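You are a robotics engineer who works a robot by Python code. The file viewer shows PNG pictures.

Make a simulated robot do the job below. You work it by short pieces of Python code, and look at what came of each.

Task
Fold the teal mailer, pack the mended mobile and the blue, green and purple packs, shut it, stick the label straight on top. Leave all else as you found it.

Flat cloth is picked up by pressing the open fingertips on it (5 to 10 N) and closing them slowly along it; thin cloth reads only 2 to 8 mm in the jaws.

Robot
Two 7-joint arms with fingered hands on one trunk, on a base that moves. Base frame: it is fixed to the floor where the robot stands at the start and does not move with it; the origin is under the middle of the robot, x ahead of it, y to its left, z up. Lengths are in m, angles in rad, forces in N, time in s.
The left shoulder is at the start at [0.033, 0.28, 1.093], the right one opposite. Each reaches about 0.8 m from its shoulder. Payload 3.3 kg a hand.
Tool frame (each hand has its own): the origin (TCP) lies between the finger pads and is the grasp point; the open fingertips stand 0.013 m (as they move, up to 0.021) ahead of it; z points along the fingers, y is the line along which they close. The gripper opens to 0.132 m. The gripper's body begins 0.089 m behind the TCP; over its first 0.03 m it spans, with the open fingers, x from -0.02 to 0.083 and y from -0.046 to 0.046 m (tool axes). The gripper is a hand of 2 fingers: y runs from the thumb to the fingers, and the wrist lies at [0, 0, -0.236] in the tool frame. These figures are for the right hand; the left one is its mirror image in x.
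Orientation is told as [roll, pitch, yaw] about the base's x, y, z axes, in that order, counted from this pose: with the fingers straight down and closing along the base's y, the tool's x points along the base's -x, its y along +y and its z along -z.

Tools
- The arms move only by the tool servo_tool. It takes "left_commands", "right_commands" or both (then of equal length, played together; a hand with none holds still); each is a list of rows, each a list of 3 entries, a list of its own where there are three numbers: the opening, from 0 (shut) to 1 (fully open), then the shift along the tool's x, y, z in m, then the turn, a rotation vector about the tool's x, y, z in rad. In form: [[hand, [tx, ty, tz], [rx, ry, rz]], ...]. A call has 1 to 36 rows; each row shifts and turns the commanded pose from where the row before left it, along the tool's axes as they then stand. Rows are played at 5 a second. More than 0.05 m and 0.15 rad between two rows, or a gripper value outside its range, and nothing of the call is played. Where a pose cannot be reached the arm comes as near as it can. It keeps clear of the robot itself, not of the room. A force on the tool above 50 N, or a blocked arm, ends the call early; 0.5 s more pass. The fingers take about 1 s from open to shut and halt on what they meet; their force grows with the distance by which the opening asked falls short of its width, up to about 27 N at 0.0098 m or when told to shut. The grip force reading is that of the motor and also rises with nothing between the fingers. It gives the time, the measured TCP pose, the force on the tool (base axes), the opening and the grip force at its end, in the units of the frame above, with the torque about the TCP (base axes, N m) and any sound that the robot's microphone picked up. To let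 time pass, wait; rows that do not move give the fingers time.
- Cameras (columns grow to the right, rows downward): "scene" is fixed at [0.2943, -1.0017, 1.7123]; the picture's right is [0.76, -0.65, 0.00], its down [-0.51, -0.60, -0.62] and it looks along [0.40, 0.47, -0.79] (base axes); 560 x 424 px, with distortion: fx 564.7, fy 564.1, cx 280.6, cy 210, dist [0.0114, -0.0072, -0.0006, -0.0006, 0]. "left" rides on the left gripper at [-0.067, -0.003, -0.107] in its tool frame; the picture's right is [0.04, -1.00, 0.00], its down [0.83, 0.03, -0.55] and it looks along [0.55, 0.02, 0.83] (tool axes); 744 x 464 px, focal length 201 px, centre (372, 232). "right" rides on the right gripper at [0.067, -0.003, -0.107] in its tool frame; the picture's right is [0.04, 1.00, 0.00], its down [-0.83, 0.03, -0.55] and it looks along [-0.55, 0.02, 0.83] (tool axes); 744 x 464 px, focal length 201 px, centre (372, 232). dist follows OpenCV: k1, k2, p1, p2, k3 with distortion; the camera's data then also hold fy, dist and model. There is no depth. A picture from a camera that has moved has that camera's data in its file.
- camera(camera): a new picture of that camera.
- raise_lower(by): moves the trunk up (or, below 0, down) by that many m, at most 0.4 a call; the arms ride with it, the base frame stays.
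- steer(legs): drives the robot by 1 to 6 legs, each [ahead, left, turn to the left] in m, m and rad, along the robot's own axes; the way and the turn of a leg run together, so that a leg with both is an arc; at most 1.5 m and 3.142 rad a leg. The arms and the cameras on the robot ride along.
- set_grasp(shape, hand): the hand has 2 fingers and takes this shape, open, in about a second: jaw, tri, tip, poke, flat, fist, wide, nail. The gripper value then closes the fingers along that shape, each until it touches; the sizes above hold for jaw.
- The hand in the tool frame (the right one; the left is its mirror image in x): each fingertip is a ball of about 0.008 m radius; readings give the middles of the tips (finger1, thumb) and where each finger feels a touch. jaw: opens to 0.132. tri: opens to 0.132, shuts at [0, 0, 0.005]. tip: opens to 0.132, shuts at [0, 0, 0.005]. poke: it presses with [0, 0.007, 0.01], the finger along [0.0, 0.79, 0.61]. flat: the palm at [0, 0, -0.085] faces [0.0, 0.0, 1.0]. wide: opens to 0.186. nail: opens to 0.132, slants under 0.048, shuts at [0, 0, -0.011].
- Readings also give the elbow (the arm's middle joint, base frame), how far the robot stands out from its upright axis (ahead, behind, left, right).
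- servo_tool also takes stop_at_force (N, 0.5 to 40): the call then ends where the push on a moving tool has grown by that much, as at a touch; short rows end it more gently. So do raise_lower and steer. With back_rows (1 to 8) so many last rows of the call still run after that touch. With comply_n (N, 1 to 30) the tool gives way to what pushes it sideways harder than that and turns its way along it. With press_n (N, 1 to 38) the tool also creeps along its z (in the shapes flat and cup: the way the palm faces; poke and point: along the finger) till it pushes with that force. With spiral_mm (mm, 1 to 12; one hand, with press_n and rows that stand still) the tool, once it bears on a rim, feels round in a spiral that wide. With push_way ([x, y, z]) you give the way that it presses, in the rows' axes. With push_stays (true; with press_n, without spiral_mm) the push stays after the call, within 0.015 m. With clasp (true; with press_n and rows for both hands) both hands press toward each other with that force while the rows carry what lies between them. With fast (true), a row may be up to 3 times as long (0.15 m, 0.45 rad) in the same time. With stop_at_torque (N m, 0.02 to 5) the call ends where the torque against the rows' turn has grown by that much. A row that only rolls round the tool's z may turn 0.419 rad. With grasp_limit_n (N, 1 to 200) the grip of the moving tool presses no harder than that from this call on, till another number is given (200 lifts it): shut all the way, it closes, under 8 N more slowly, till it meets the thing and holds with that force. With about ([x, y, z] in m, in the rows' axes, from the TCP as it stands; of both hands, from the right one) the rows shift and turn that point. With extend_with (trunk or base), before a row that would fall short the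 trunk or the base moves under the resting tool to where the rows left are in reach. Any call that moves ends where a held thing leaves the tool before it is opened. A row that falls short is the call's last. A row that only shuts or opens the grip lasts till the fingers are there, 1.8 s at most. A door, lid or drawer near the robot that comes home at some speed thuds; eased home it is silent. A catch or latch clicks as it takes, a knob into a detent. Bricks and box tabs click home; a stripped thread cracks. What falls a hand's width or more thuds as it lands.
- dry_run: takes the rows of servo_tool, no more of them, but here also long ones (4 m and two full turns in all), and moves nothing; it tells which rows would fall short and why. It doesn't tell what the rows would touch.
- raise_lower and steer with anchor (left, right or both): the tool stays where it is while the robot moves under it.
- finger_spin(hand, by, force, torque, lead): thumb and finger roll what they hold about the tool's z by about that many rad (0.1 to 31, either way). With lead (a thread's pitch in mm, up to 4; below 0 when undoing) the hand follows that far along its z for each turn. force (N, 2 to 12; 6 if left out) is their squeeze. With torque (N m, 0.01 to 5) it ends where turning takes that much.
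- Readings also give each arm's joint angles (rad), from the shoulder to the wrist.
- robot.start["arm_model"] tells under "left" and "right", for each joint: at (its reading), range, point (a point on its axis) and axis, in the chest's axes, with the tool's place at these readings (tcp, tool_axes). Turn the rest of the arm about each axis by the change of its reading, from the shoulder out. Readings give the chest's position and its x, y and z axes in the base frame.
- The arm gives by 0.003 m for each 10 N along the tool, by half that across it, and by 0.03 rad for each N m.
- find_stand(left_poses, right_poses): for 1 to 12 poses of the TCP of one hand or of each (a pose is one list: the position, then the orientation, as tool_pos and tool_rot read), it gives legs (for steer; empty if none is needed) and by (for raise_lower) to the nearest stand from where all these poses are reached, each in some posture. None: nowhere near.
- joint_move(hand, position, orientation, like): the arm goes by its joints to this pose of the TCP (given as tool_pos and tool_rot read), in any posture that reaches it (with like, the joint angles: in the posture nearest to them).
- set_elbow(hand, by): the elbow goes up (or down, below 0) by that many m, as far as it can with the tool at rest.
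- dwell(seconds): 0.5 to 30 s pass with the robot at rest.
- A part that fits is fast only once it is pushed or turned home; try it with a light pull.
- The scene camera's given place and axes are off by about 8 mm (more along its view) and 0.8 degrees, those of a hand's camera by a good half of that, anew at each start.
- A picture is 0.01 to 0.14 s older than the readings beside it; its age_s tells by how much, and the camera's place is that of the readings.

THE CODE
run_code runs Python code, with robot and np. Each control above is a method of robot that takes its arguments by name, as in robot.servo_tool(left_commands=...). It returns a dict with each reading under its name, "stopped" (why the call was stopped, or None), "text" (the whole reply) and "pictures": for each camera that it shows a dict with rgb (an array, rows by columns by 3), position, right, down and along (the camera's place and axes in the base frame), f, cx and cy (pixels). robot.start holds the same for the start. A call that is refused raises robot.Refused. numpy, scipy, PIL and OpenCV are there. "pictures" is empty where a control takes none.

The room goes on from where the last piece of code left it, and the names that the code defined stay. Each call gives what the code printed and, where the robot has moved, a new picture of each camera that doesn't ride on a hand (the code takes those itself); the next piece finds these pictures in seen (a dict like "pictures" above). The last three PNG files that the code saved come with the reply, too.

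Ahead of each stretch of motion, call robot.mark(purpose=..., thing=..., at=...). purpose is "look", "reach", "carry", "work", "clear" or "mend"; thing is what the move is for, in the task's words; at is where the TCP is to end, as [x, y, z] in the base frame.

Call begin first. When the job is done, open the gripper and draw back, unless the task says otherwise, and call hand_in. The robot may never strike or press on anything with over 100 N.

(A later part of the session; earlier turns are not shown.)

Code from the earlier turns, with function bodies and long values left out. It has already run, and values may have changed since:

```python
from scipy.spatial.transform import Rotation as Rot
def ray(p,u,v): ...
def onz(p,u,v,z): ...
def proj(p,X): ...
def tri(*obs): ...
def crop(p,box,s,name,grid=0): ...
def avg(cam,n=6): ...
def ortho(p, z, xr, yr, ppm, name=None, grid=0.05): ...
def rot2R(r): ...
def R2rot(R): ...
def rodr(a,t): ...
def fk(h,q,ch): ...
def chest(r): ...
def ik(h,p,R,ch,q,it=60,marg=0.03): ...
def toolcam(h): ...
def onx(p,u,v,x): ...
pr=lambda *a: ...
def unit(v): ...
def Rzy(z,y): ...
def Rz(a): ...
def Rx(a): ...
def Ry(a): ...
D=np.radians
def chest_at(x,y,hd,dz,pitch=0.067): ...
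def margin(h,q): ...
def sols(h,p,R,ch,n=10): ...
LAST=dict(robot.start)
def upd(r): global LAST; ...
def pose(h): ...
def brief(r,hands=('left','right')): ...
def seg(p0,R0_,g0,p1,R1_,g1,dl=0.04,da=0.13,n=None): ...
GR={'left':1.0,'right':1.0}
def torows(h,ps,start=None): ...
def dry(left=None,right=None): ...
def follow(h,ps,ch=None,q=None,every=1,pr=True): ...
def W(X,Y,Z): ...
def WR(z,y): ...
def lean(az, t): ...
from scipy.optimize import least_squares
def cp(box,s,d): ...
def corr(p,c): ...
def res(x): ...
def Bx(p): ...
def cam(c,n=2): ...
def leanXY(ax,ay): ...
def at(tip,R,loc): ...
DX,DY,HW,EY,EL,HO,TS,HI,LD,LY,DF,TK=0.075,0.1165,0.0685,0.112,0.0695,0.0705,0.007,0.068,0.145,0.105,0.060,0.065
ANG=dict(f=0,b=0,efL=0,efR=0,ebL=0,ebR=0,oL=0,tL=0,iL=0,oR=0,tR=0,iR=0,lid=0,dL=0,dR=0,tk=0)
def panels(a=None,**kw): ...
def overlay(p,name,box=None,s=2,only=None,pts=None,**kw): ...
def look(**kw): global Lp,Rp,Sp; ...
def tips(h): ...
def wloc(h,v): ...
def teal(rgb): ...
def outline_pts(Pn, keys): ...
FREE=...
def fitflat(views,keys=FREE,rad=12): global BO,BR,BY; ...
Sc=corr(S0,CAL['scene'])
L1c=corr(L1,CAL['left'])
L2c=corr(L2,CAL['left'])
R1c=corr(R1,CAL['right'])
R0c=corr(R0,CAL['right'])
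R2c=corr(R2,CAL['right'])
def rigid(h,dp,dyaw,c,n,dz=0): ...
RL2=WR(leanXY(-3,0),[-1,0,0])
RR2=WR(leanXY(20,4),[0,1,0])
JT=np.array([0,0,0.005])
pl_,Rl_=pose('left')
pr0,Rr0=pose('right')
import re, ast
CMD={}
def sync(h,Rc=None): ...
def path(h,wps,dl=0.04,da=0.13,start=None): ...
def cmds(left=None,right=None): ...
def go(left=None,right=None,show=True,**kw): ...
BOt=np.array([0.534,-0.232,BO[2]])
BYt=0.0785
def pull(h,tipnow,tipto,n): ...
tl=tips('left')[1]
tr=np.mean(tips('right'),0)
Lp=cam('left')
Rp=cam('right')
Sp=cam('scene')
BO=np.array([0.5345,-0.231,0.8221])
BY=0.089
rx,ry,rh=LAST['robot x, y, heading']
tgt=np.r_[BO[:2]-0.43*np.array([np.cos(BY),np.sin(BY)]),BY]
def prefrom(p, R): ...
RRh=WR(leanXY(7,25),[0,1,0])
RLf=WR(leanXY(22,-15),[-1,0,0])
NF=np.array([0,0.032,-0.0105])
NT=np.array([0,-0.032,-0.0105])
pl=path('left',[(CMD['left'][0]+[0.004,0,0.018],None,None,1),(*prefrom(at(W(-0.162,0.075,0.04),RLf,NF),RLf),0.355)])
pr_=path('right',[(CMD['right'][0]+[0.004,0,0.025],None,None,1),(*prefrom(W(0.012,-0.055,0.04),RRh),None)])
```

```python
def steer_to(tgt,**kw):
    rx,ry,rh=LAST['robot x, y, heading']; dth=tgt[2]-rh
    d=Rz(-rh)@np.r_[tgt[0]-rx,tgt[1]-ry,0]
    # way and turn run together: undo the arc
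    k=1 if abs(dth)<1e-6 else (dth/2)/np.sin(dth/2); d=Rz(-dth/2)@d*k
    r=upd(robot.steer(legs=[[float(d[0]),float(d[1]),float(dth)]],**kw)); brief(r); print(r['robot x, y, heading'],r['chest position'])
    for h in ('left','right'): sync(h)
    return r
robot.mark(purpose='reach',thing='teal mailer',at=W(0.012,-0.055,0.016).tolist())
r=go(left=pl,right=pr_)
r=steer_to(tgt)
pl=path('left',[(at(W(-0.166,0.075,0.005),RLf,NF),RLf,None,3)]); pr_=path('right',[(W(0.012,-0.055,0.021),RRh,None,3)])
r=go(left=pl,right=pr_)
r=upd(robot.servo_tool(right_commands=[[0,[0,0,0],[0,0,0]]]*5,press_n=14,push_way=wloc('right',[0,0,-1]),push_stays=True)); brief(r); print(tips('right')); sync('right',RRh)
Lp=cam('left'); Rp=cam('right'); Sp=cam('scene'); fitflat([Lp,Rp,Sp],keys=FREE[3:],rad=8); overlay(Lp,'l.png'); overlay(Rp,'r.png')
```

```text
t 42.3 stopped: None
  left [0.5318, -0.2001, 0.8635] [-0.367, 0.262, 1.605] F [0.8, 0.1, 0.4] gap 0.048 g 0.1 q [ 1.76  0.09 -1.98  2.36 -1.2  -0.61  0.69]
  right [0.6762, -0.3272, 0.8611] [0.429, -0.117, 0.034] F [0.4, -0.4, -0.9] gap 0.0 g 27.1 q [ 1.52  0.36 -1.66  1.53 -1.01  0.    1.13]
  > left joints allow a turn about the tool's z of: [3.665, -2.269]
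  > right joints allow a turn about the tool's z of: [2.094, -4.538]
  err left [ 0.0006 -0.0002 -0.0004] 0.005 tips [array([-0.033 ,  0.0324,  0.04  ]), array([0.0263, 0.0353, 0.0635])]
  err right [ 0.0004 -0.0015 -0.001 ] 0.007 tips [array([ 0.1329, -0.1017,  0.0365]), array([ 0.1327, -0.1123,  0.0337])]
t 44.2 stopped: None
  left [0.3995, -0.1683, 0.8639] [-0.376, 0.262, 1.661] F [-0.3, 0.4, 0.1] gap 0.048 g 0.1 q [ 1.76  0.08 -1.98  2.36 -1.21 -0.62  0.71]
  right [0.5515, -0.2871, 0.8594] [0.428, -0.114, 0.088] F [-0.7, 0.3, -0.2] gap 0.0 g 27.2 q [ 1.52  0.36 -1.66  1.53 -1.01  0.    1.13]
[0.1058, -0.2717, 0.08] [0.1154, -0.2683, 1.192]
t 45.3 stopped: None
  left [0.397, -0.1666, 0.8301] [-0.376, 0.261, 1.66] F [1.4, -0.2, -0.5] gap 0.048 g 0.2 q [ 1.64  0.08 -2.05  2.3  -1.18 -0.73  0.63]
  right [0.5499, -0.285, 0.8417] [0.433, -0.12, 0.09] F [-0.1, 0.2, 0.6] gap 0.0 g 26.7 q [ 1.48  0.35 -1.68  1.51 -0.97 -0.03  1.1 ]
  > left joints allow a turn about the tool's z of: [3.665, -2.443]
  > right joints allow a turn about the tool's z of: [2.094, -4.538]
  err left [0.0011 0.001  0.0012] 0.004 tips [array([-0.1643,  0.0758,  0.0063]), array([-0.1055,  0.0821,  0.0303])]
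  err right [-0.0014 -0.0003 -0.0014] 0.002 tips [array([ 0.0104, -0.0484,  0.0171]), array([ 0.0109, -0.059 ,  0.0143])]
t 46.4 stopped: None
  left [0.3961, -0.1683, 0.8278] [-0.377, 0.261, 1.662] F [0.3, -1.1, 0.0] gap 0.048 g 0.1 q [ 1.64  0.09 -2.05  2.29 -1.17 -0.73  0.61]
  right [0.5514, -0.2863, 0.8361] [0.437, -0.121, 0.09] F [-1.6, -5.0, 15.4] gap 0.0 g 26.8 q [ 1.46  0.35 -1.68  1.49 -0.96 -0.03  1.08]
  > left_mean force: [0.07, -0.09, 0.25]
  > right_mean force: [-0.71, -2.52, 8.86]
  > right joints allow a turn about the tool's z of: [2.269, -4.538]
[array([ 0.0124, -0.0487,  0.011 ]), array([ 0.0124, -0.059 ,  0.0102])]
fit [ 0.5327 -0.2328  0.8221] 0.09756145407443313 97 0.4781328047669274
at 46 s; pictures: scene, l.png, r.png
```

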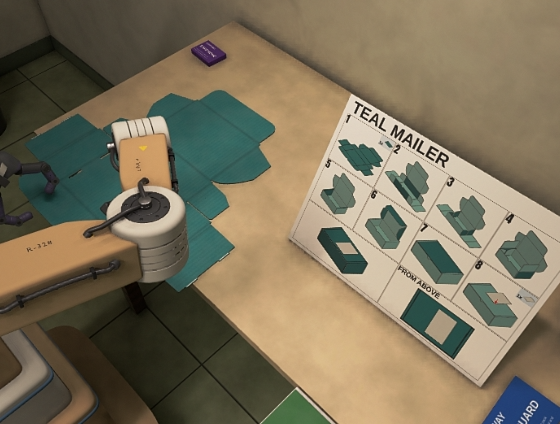

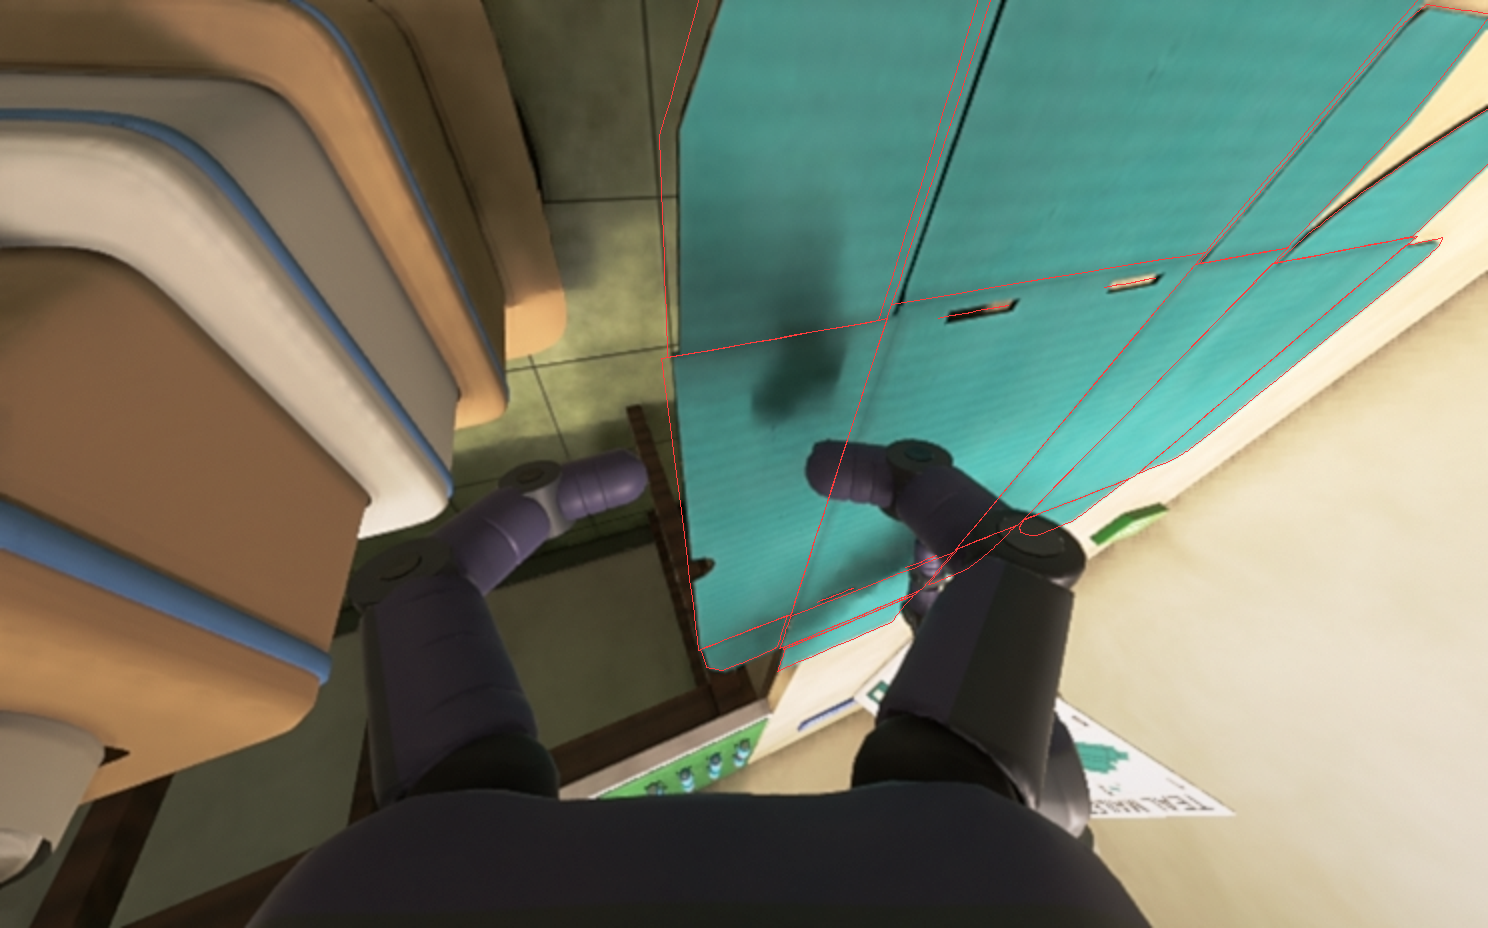

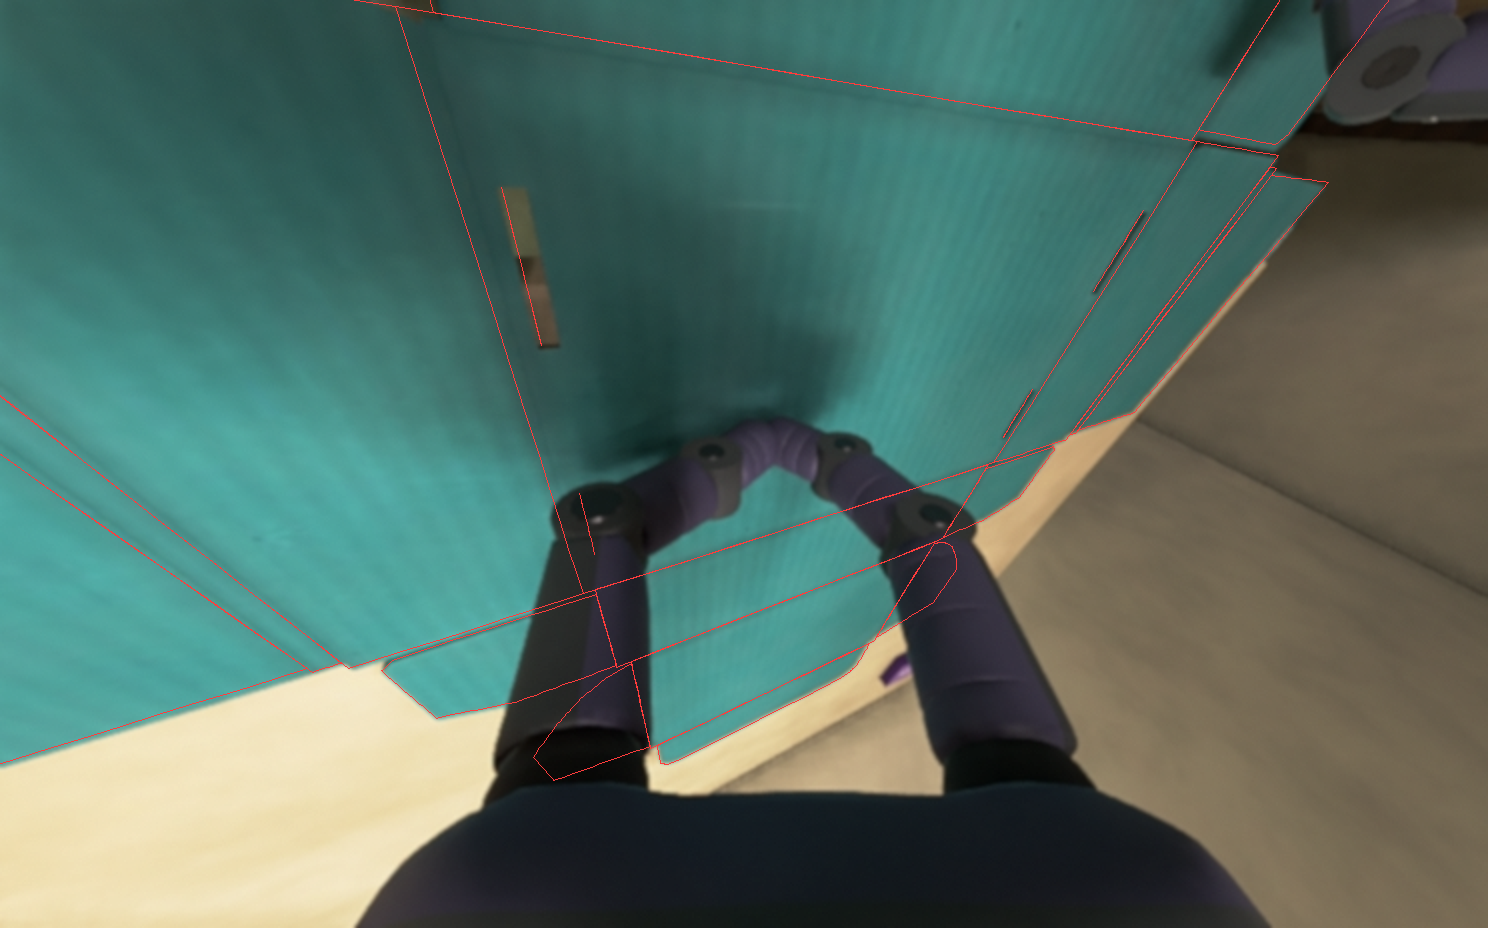

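```python
BO=np.array([0.535,-0.2315,0.8221]); BY=0.092; BR=Rz(BY)
def slerp(Ra,Rb,t): return Ra@Rot.from_rotvec(t*Rot.from_matrix(Ra.T@Rb).as_rotvec()).as_matrix()
RLf2=WR(leanXY(8,-12),[-1,0,0])
def fw(th,r=0.056,off=0.0095,Y=0.072): 
    t=D(th); return W(-DX-r*np.cos(t)-off*np.sin(t),Y,r*np.sin(t)-off*np.cos(t))
wp=[(at(W(-0.158,0.074,-0.011),RLf,NF),RLf,None,1),(at(W(-0.146,0.073,-0.013),RLf,NF),RLf,None,1),(at(W(-0.133,0.072,-0.012),RLf,NF),RLf,None,1)]
for th in range(8,121,8):
    R=slerp(RLf,RLf2,np.clip((th-20)/80,0,1)); wp.append((at(fw(th),R,NF),R,None,1))
wp.append((None,None,None,3))
pl=path('left',wp); r=dry(left=pl)
if 'every row' in r['text']:
    robot.mark(purpose='work',thing='teal mailer',at=pl[-1][0].tolist())
    r=go(left=pl); print(r['right_force'])
    look(f=120)
```

```text
DRY 21 every row is in reach
left fingertips at the last pose, as now bent (base frame): [[0.474, -0.165, 0.876], [0.536, -0.157, 0.885]]
t 51.1 stopped: None
  left [0.5058, -0.1643, 0.8697] [-0.139, 0.212, 1.661] F [-2.9, 0.9, 1.9] gap 0.047 g 0.0 q [ 1.76  0.22 -1.91  1.72 -1.03 -0.01 -0.05]
  > left_mean force: [-3.5, 0.0, 2.2]
  > left_touch: [[0.001, 0.0259, -0.0078], -]
  > right_mean force: [3.49, -0.76, 13.73]
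  > left joints allow a turn about the tool's z of: [3.142, -3.142]
  err left [-0.0007 -0.0012  0.0003] 0.004 tips [array([-0.0555,  0.0708,  0.0535]), array([0.0073, 0.0723, 0.0628])]
[3.3, -0.8, 13.0]
at 51 s; pictures: scene, l.png, r.png, s.png
```

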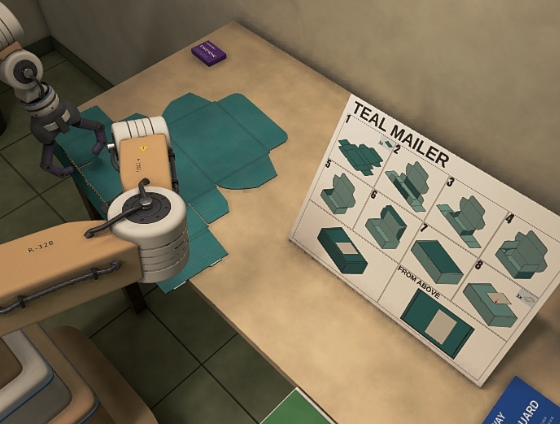

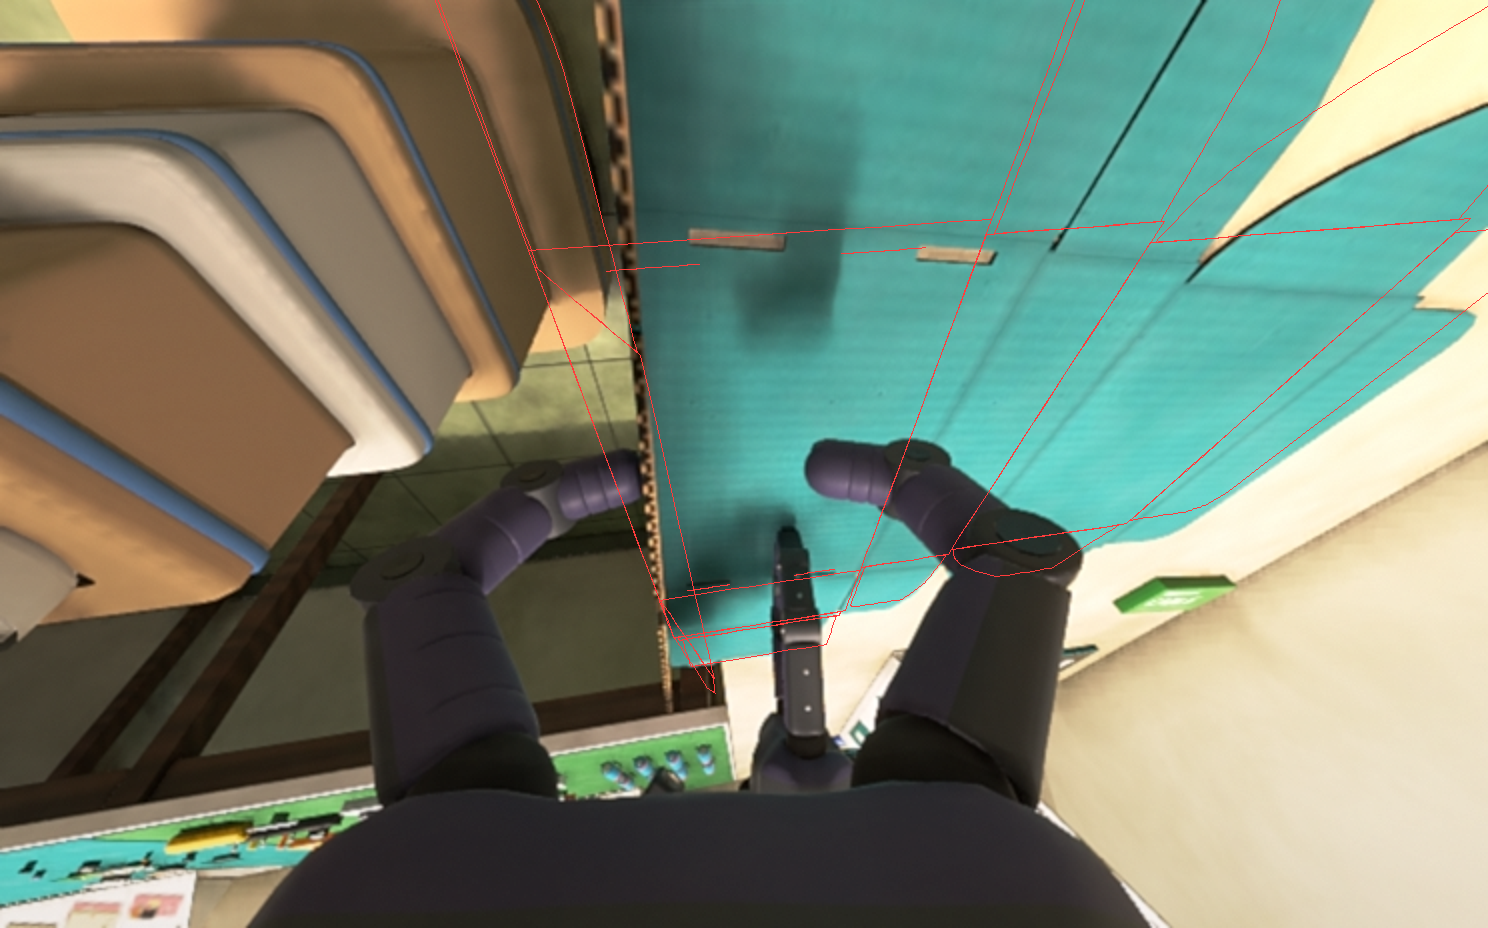

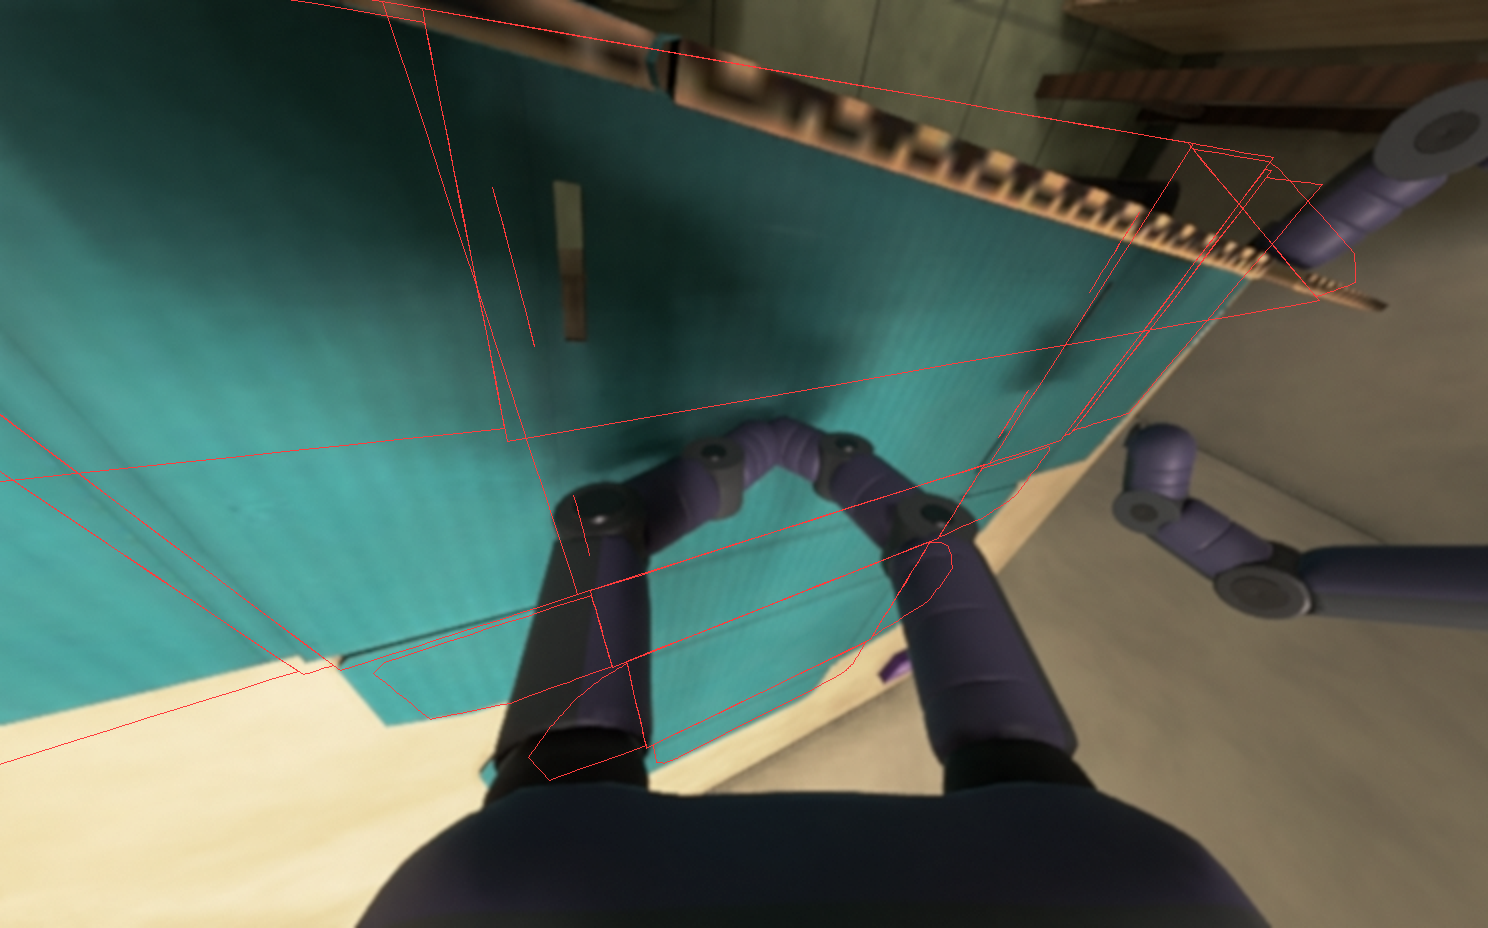

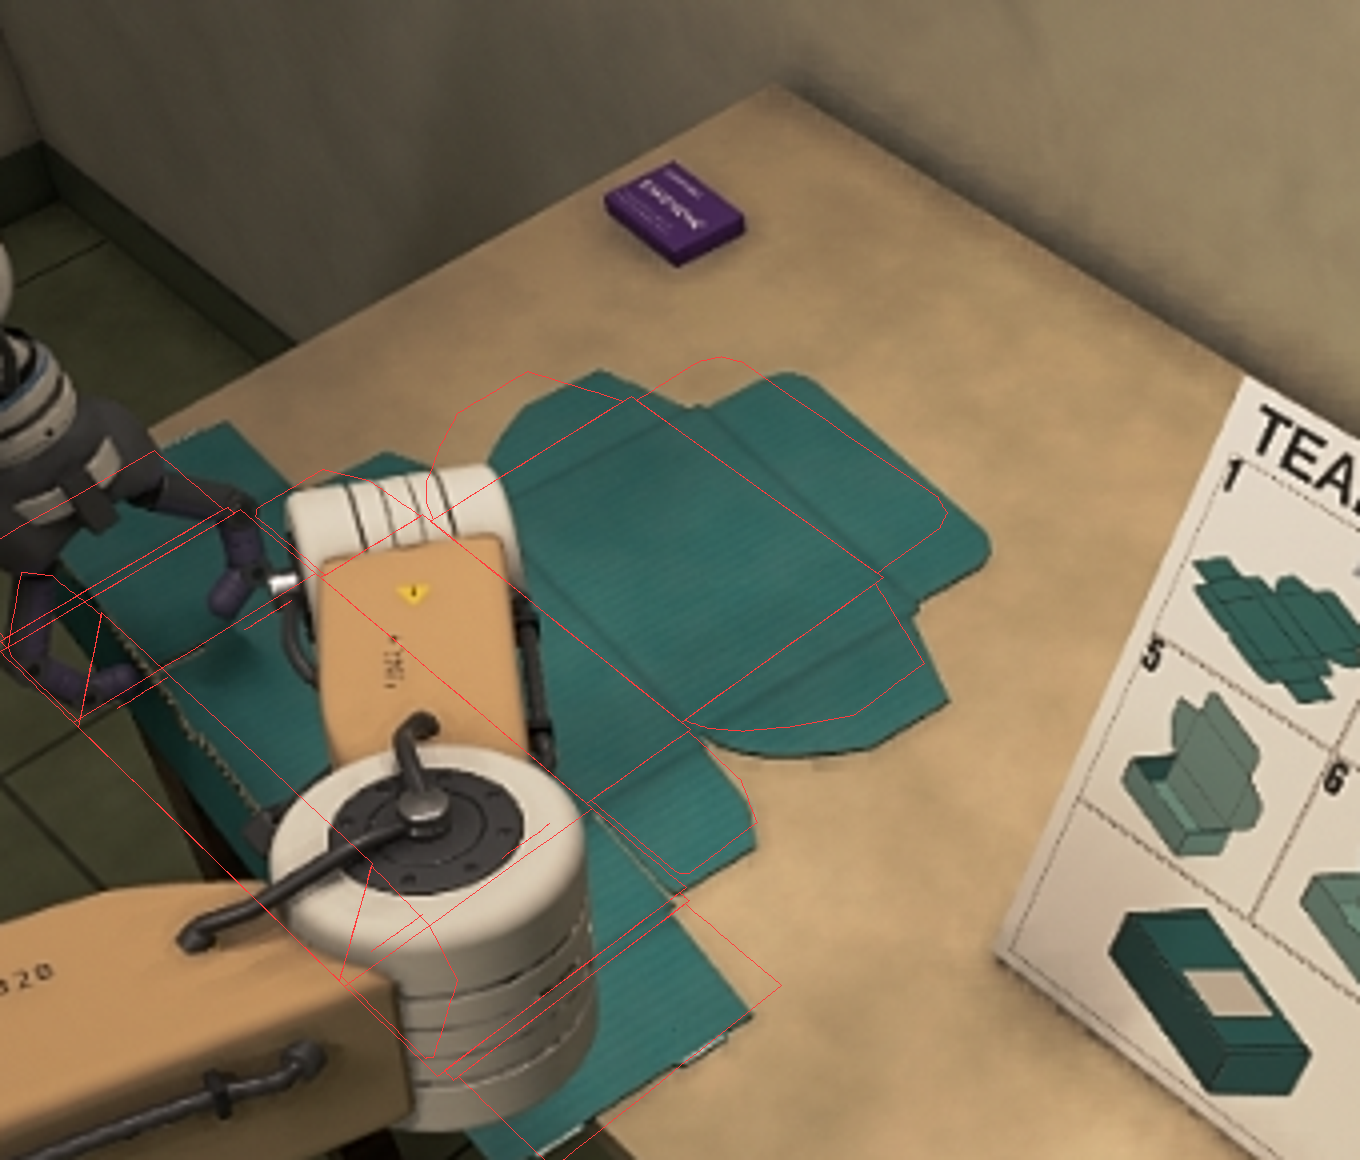

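```python
def setB(x,y,yaw):
    global BO,BY,BR
    BO=np.array([x,y,0.8221]); BY=yaw; BR=Rz(yaw)
def fitpts(obs,free=(),fitpose=True,pr=True,prior=None):
    # obs: (picture, panel, vertex index or (i,j) edge, u, v)
    def f(x):
        Pn=panels(**dict(zip(free,x[3:]))); r=[]
        for p,k,i,u,v in obs:
            Wd=np.r_[x[:2],BO[2]]+Pn[k]@Rz(x[2]).T
            if isinstance(i,tuple):
                o,d=ray(p,u,v); n=unit(np.cross(Wd[i[0]]-o,Wd[i[1]]-o)); r.append([n@d*p['f']])
            elif i=='c': r.append(proj(p,Wd.mean(0))[0]-[u,v])
            else: r.append(proj(p,Wd[i])[0]-[u,v])
        r.append((x[:3]-np.r_[BO[:2],BY])*(1 if fitpose else 1e5))
        return np.concatenate(r)
    s=least_squares(f,np.r_[BO[:2],BY,[ANG[k] for k in free]],x_scale=np.r_[.01,.01,.05,[5]*len(free)],loss='soft_l1')
    setB(*s.x[:3]); ANG.update(dict(zip(free,s.x[3:].round(1).tolist())))
    if pr: print('pose',s.x[:3],{k:ANG[k] for k in free},'res',s.fun[:-3].round(1))
def L_(k,i,u,v): return (Lp,k,i,u/2-.5,v/2-.5)
def R_(k,i,u,v): return (Rp,k,i,u/2-.5,v/2-.5)
def S_(k,i,u,v): return (Sp,k,i,40+u/4-.5,v/4-.5)
ANG['f']=100
fitpts([L_('sL-1','c',737,240),L_('sL1','c',956,256),R_('sR-1','c',571,261),S_('iR',2,753,1018),S_('dR',5,949,702),S_('dL',5,601,369),S_('iL',2,227,421),S_('ebR',3,756,850),
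        L_('f',(2,3),638,350),L_('f',(2,3),658,560),R_('f',(2,3),900,170),R_('f',(2,3),1200,255)],free=['f'])
print(tips('left'),tips('right'))
```

```text
pose [ 0.5469 -0.2269 -0.0389] {'f': 97.2} res [-1.  -2.  -1.  -1.3 -3.   2.6 -0.7  0.  -0.2  0.4  0.8  0.6  1.  -0.6 -0.5 -0.2  0.6 -1.  -0.5  1.8]
[array([-0.076 ,  0.0579,  0.0535]), array([-0.014 ,  0.0675,  0.0628])] [array([ 0.0079, -0.0502,  0.0097]), array([ 0.0092, -0.059 ,  0.0096])]
at 51 s; pictures: none, as the robot has not moved
```

```python
def hold(h,n,rows=4):
    Rc=CMD[h][1]
    r=upd(robot.servo_tool(**{h+'_commands':[[GR[h],[0,0,0],[0,0,0]]]*rows},press_n=n,push_way=wloc(h,[0,0,-1]),push_stays=True)); brief(r,(h,)); print(tips(h)); sync(h,Rc); return r
robot.mark(purpose='work',thing='teal mailer',at=at(fw(125,Y=0.05),RLf2,NF).tolist())
hold('right',28)
R=CMD['left'][1]
wp=[(at(fw(th,0.055,Y=Y),R,NF),R,None,1) for th,Y in [(103,0.056),(109,0.054),(115,0.052),(120,0.05),(125,0.05)]]+[(None,None,None,3)]
r=go(left=path('left',wp)); print(r['right_force'])
La=cam('left',1); Ra=cam('right',1); overlay(La,'la.png',f=125)
wp=[(at(fw(th,0.055,Y=0.05),R,NF),R,None,1) for th in (112,99,86,76,70)]+[(None,None,None,3)]
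r=go(left=path('left',wp))
Lp=cam('left'); Rp=cam('right'); Sp=cam('scene'); overlay(Lp,'l.png',f=90); overlay(Rp,'r.png',f=90)
```

```text
t 52.2 stopped: None
  right [0.5537, -0.2845, 0.8345] [0.448, -0.128, 0.091] F [-0.3, -4.8, 28.2] gap 0.0 g 26.9 q [ 1.46  0.35 -1.68  1.48 -0.95 -0.02  1.06]
  > left_mean force: [-2.94, 0.64, 1.4]
  > left_touch: [[0.0009, 0.0258, -0.0103], -]
  > right_mean force: [1.72, -2.83, 24.1]
  > right joints allow a turn about the tool's z of: [2.269, -4.538]
[array([ 0.0082, -0.049 ,  0.0098]), array([ 0.0098, -0.0591,  0.0109])]
t 53.9 stopped: None
  left [0.5299, -0.1729, 0.8682] [-0.137, 0.213, 1.662] F [-3.9, 0.7, 0.1] gap 0.0483 g 0.1 q [ 1.75  0.16 -1.92  1.56 -1.02  0.05 -0.13]
  > left_mean force: [-4.46, 0.49, 0.7]
  > left_touch: [[-0.003, 0.0278, -0.0007], -]
  > right_mean force: [0.34, -2.84, 27.44]
  > left joints allow a turn about the tool's z of: [3.142, -3.316]
  err left [-0.0009  0.0002  0.0015] 0.004 tips [array([-0.052 ,  0.0504,  0.0526]), array([0.0104, 0.0599, 0.0612])]
[1.0, -3.6, 27.4]
t 55.5 stopped: None
  left [0.4779, -0.1713, 0.8653] [-0.14, 0.211, 1.664] F [0.1, 0.0, -0.2] gap 0.0479 g 0.0 q [ 1.74  0.22 -1.88  1.83 -1.06 -0.08  0.04]
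  > left_mean force: [-0.58, 0.15, 0.16]
  > left_touch: [[0.0009, 0.0246, -0.0118], -]
  > right_mean force: [0.66, -3.2, 27.42]
  > left joints allow a turn about the tool's z of: [3.316, -2.967]
  err left [-0.0014 -0.0002  0.0007] 0.004 tips [array([-0.1031,  0.0503,  0.0499]), array([-0.0416,  0.0595,  0.0584])]
at 56 s; pictures: scene, la.png, l.png, r.png
```

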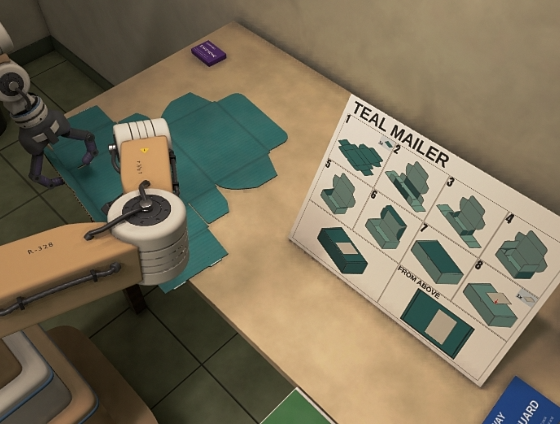

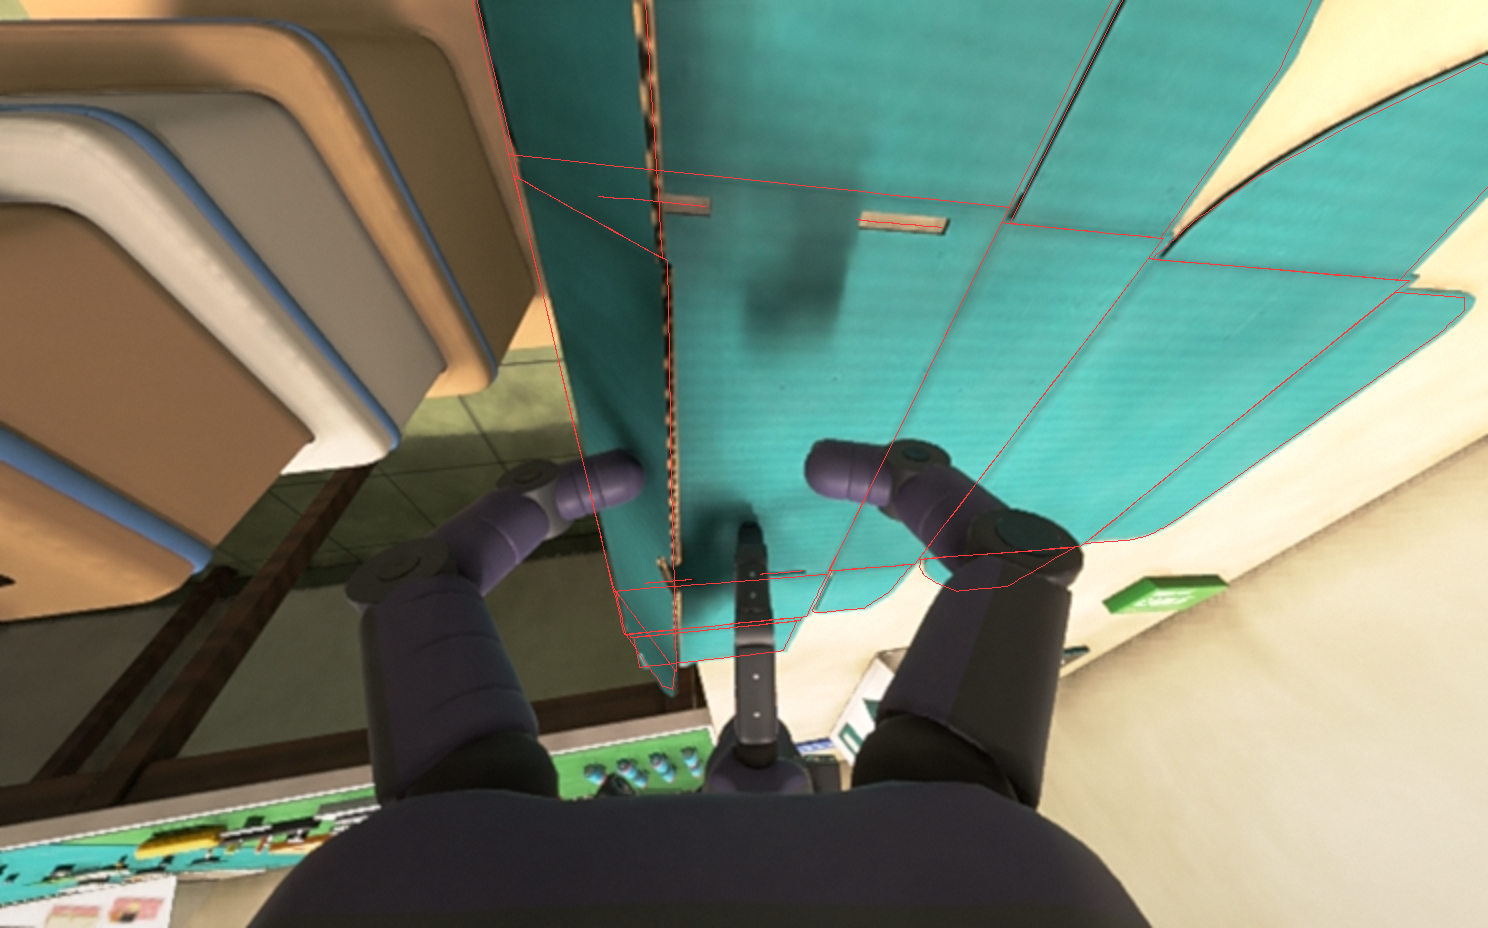

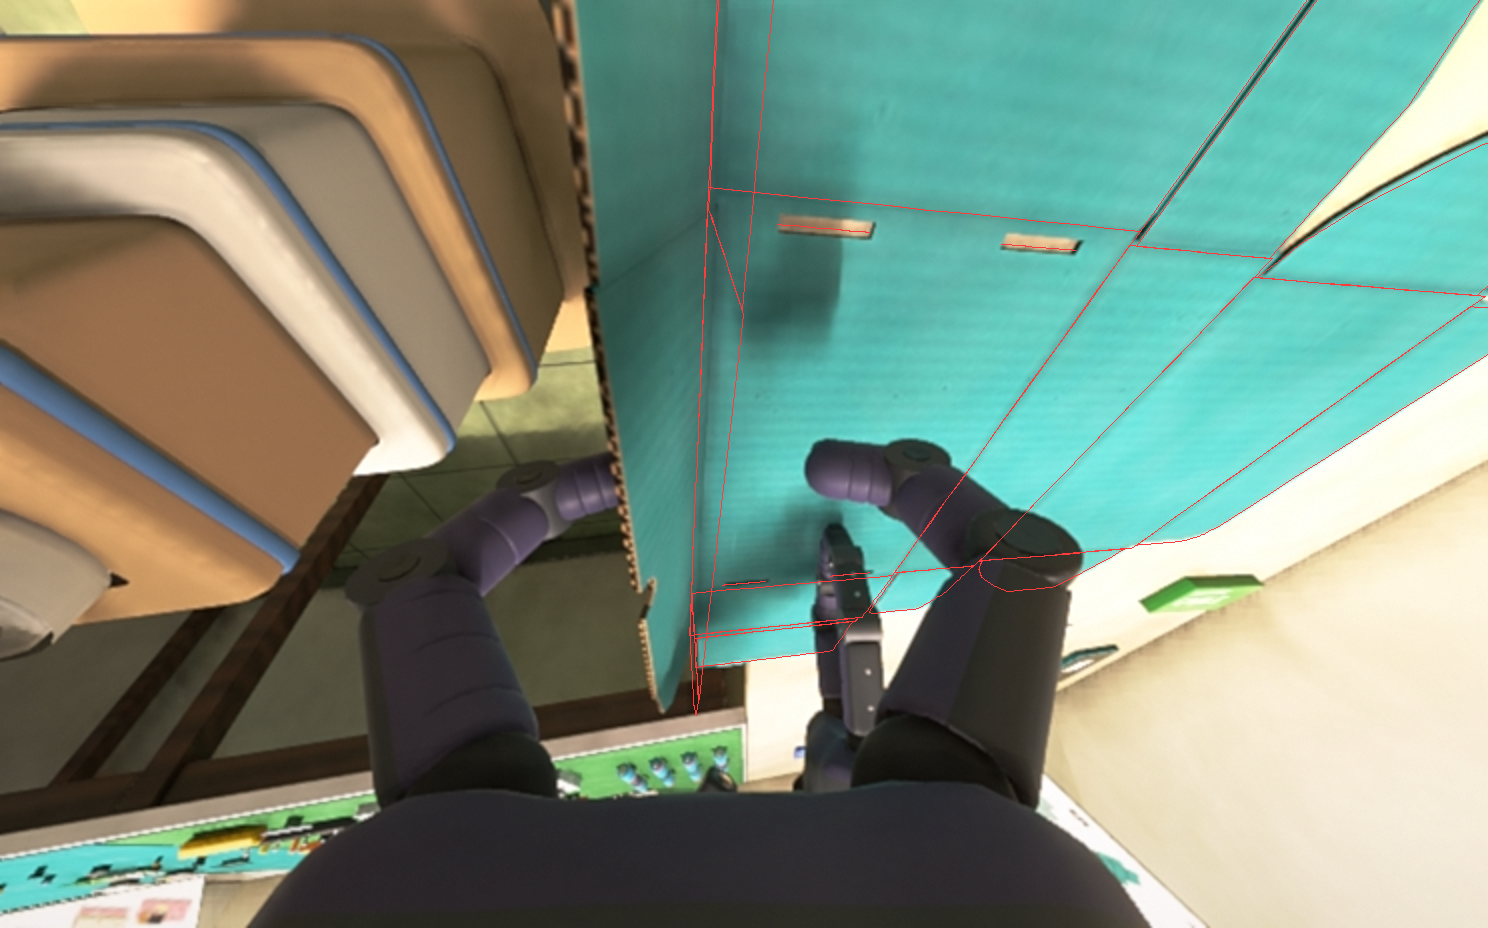

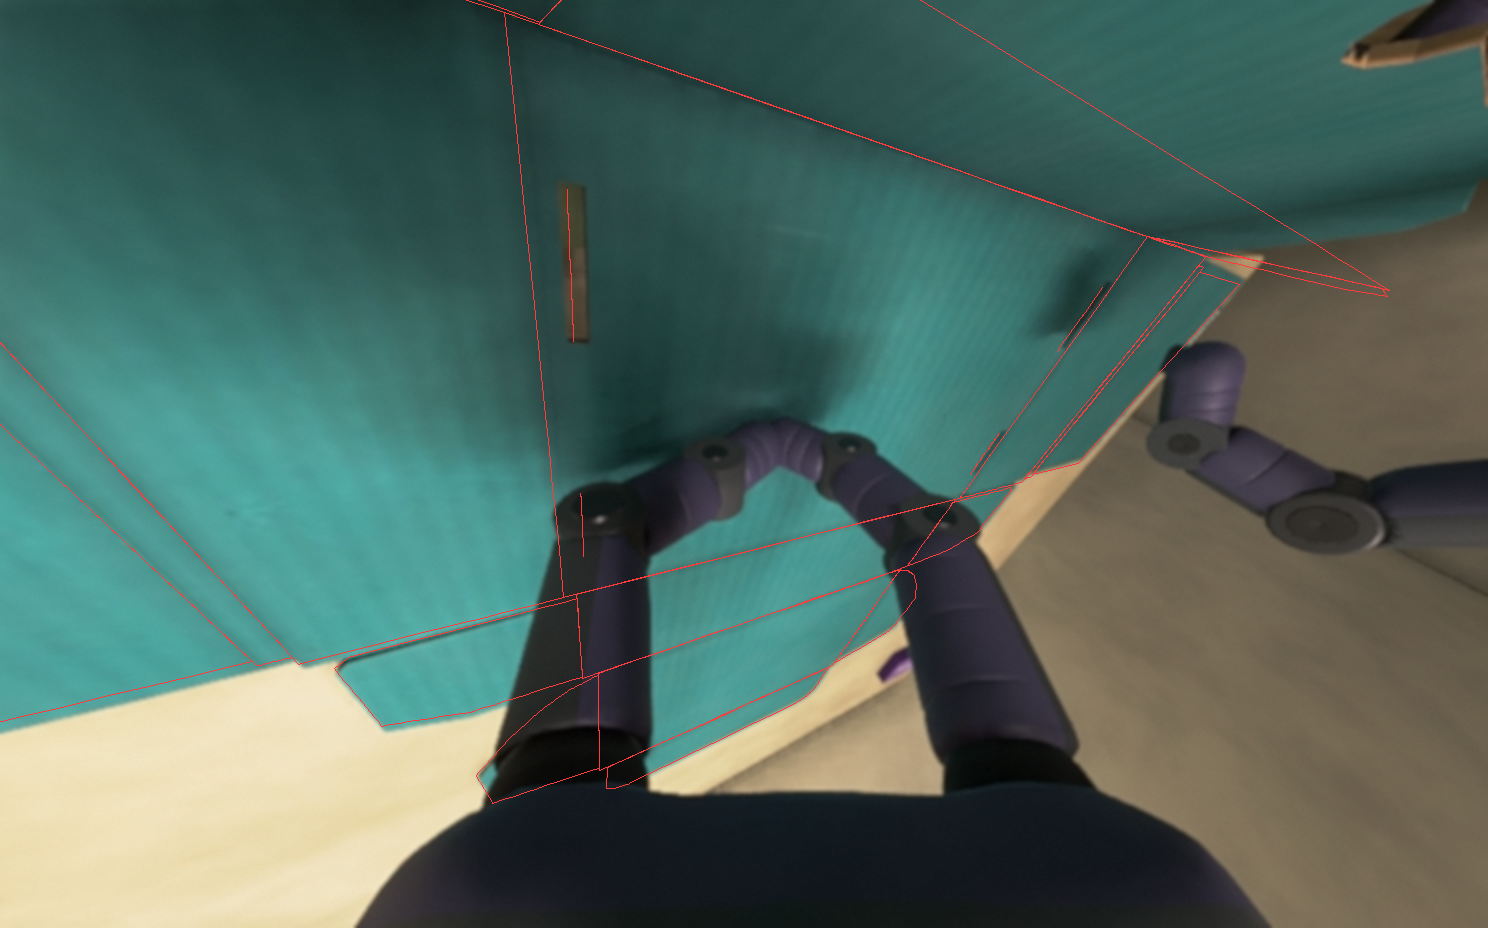

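```python
robot.mark(purpose='work',thing='teal mailer',at=at(fw(150,0.052,Y=0.05),R,NF).tolist())
wp=[(at(fw(th,0.053,Y=0.05),R,NF),R,None,1) for th in (82,96,110,122,133,142,150)]+[(None,None,None,3)]
r=go(left=path('left',wp)); print(r['right_force'])
def mom():
    p,Rm=pose('left'); c=Bx(p+Rm@np.array(LAST['left_touch'][0])); F=-BR.T@np.array(LAST['left_mean force']); return c.round(4),F.round(2),round((c[2]*F[0]-(c[0]+DX)*F[2]),3)
print(mom())
r=upd(robot.dwell(seconds=1.0)); print(mom())
r=upd(robot.dwell(seconds=1.5)); print(mom())
Lp=cam('left',1); overlay(Lp,'l.png',f=150)
```

```text
t 58.1 stopped: None
  left [0.5441, -0.173, 0.8539] [-0.123, 0.209, 1.66] F [-13.6, 1.2, 9.1] gap 0.0489 g 0.1 q [ 1.72  0.12 -1.96  1.44 -0.99  0.09 -0.2 ]
  > left_mean force: [-11.88, 1.7, 9.73]
  > left_touch: [[-0.0054, 0.0302, -0.0027], -]
  > right_mean force: [2.67, -2.34, 27.57]
  > left joints allow a turn about the tool's z of: [3.142, -3.491]
  err left [-0.0041  0.0008  0.003 ] 0.014 tips [array([-0.0394,  0.0503,  0.0396]), array([0.0249, 0.0602, 0.0465])]
[3.9, -4.2, 29.2]
(array([-0.0356,  0.0549,  0.0297]), array([11.94, -1.24, -9.73]), np.float64(0.737))
(array([-0.0336,  0.0547,  0.0297]), array([13.34, -1.99, -9.2 ]), np.float64(0.777))
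(array([-0.0337,  0.0553,  0.0299]), array([ 13.97,  -2.62, -10.35]), np.float64(0.846))
at 61 s; pictures: scene, l.png
```

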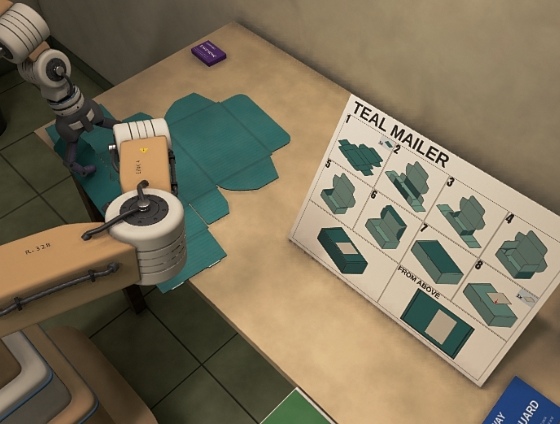

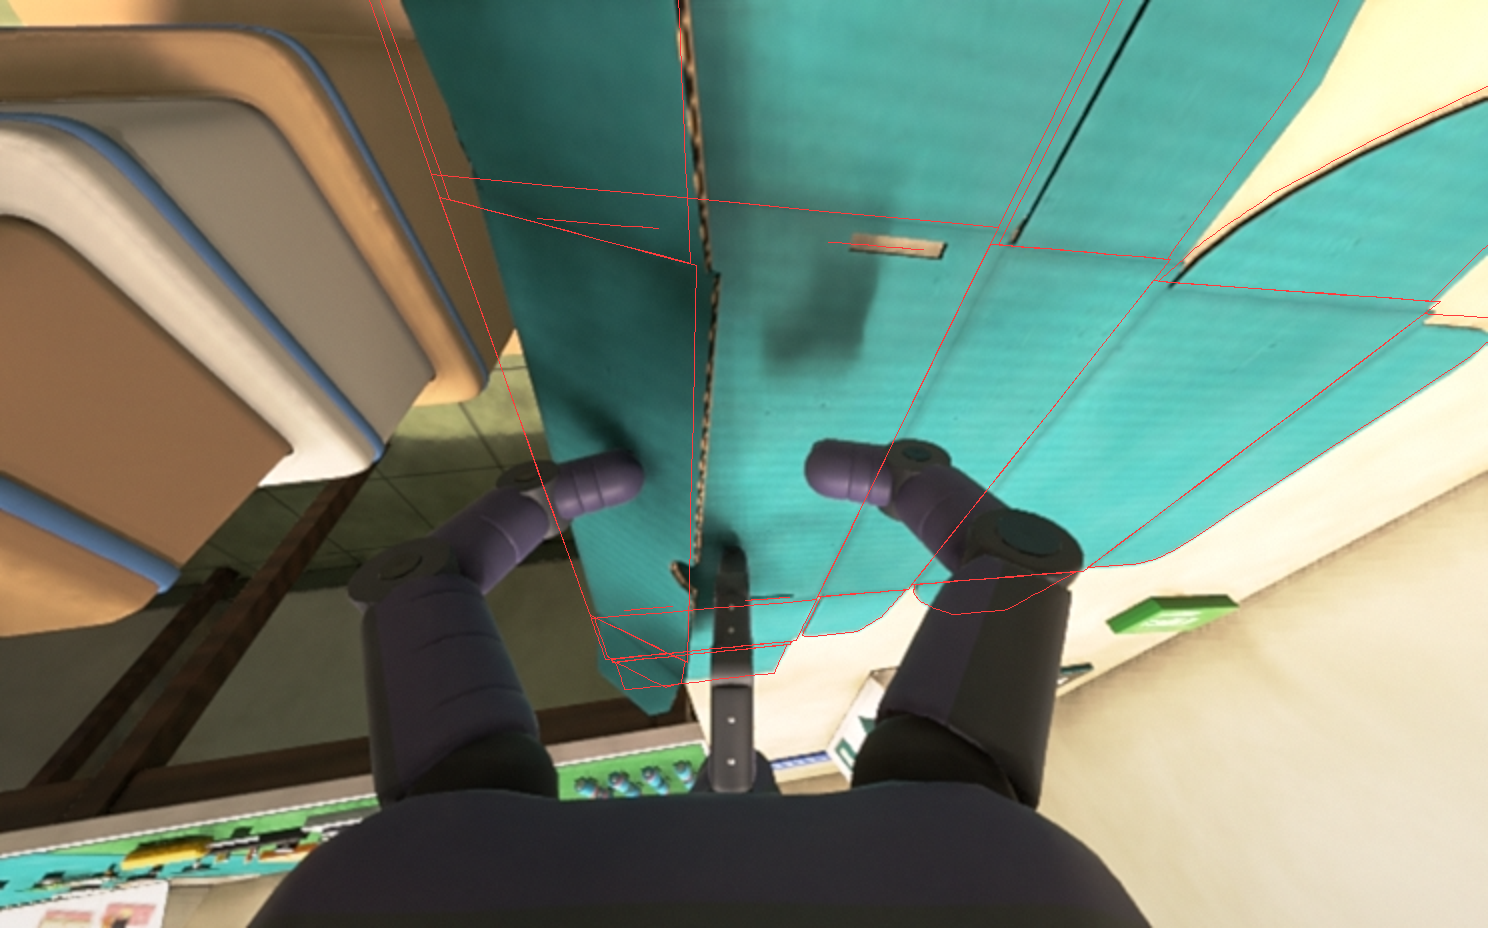

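```python
ANG['f']=138
fitpts([L_('sL1','c',897,246),L_('f',2,717,274),L_('f',1,487,211),L_('f',(2,3),701,520),L_('lid',2,1424,312),L_('b',2,1170,287)],free=['f'])
R=CMD['left'][1]
wp=[(at(fw(th,0.055,Y=0.05),R,NF),R,None,1) for th in (128,112,96,80,66,56)]+[(None,None,None,3)]
robot.mark(purpose='work',thing='teal mailer',at=wp[-2][0].tolist())
r=go(left=path('left',wp))
look(f=70)
```

```text
pose [ 0.5524 -0.2304 -0.0585] {'f': 144.7} res [-0.5  8.3  1.1  8.6 -4.3 -0.9 -0.3  0.5  5.8  1.7 -3.6]
t 62.4 stopped: None
  left [0.4733, -0.1725, 0.8566] [-0.139, 0.211, 1.664] F [-0.2, 0.2, 0.4] gap 0.0478 g 0.1 q [ 1.73  0.22 -1.9   1.85 -1.05 -0.11  0.06]
  > left_mean force: [-0.08, 0.19, -0.41]
  > right_mean force: [4.83, -3.19, 26.49]
  > left joints allow a turn about the tool's z of: [3.316, -2.967]
  err left [-0.0016 -0.0004  0.0001] 0.003 tips [array([-0.1144,  0.0503,  0.0411]), array([-0.0529,  0.0604,  0.0497])]
at 62 s; pictures: scene, l.png, r.png, s.png
```

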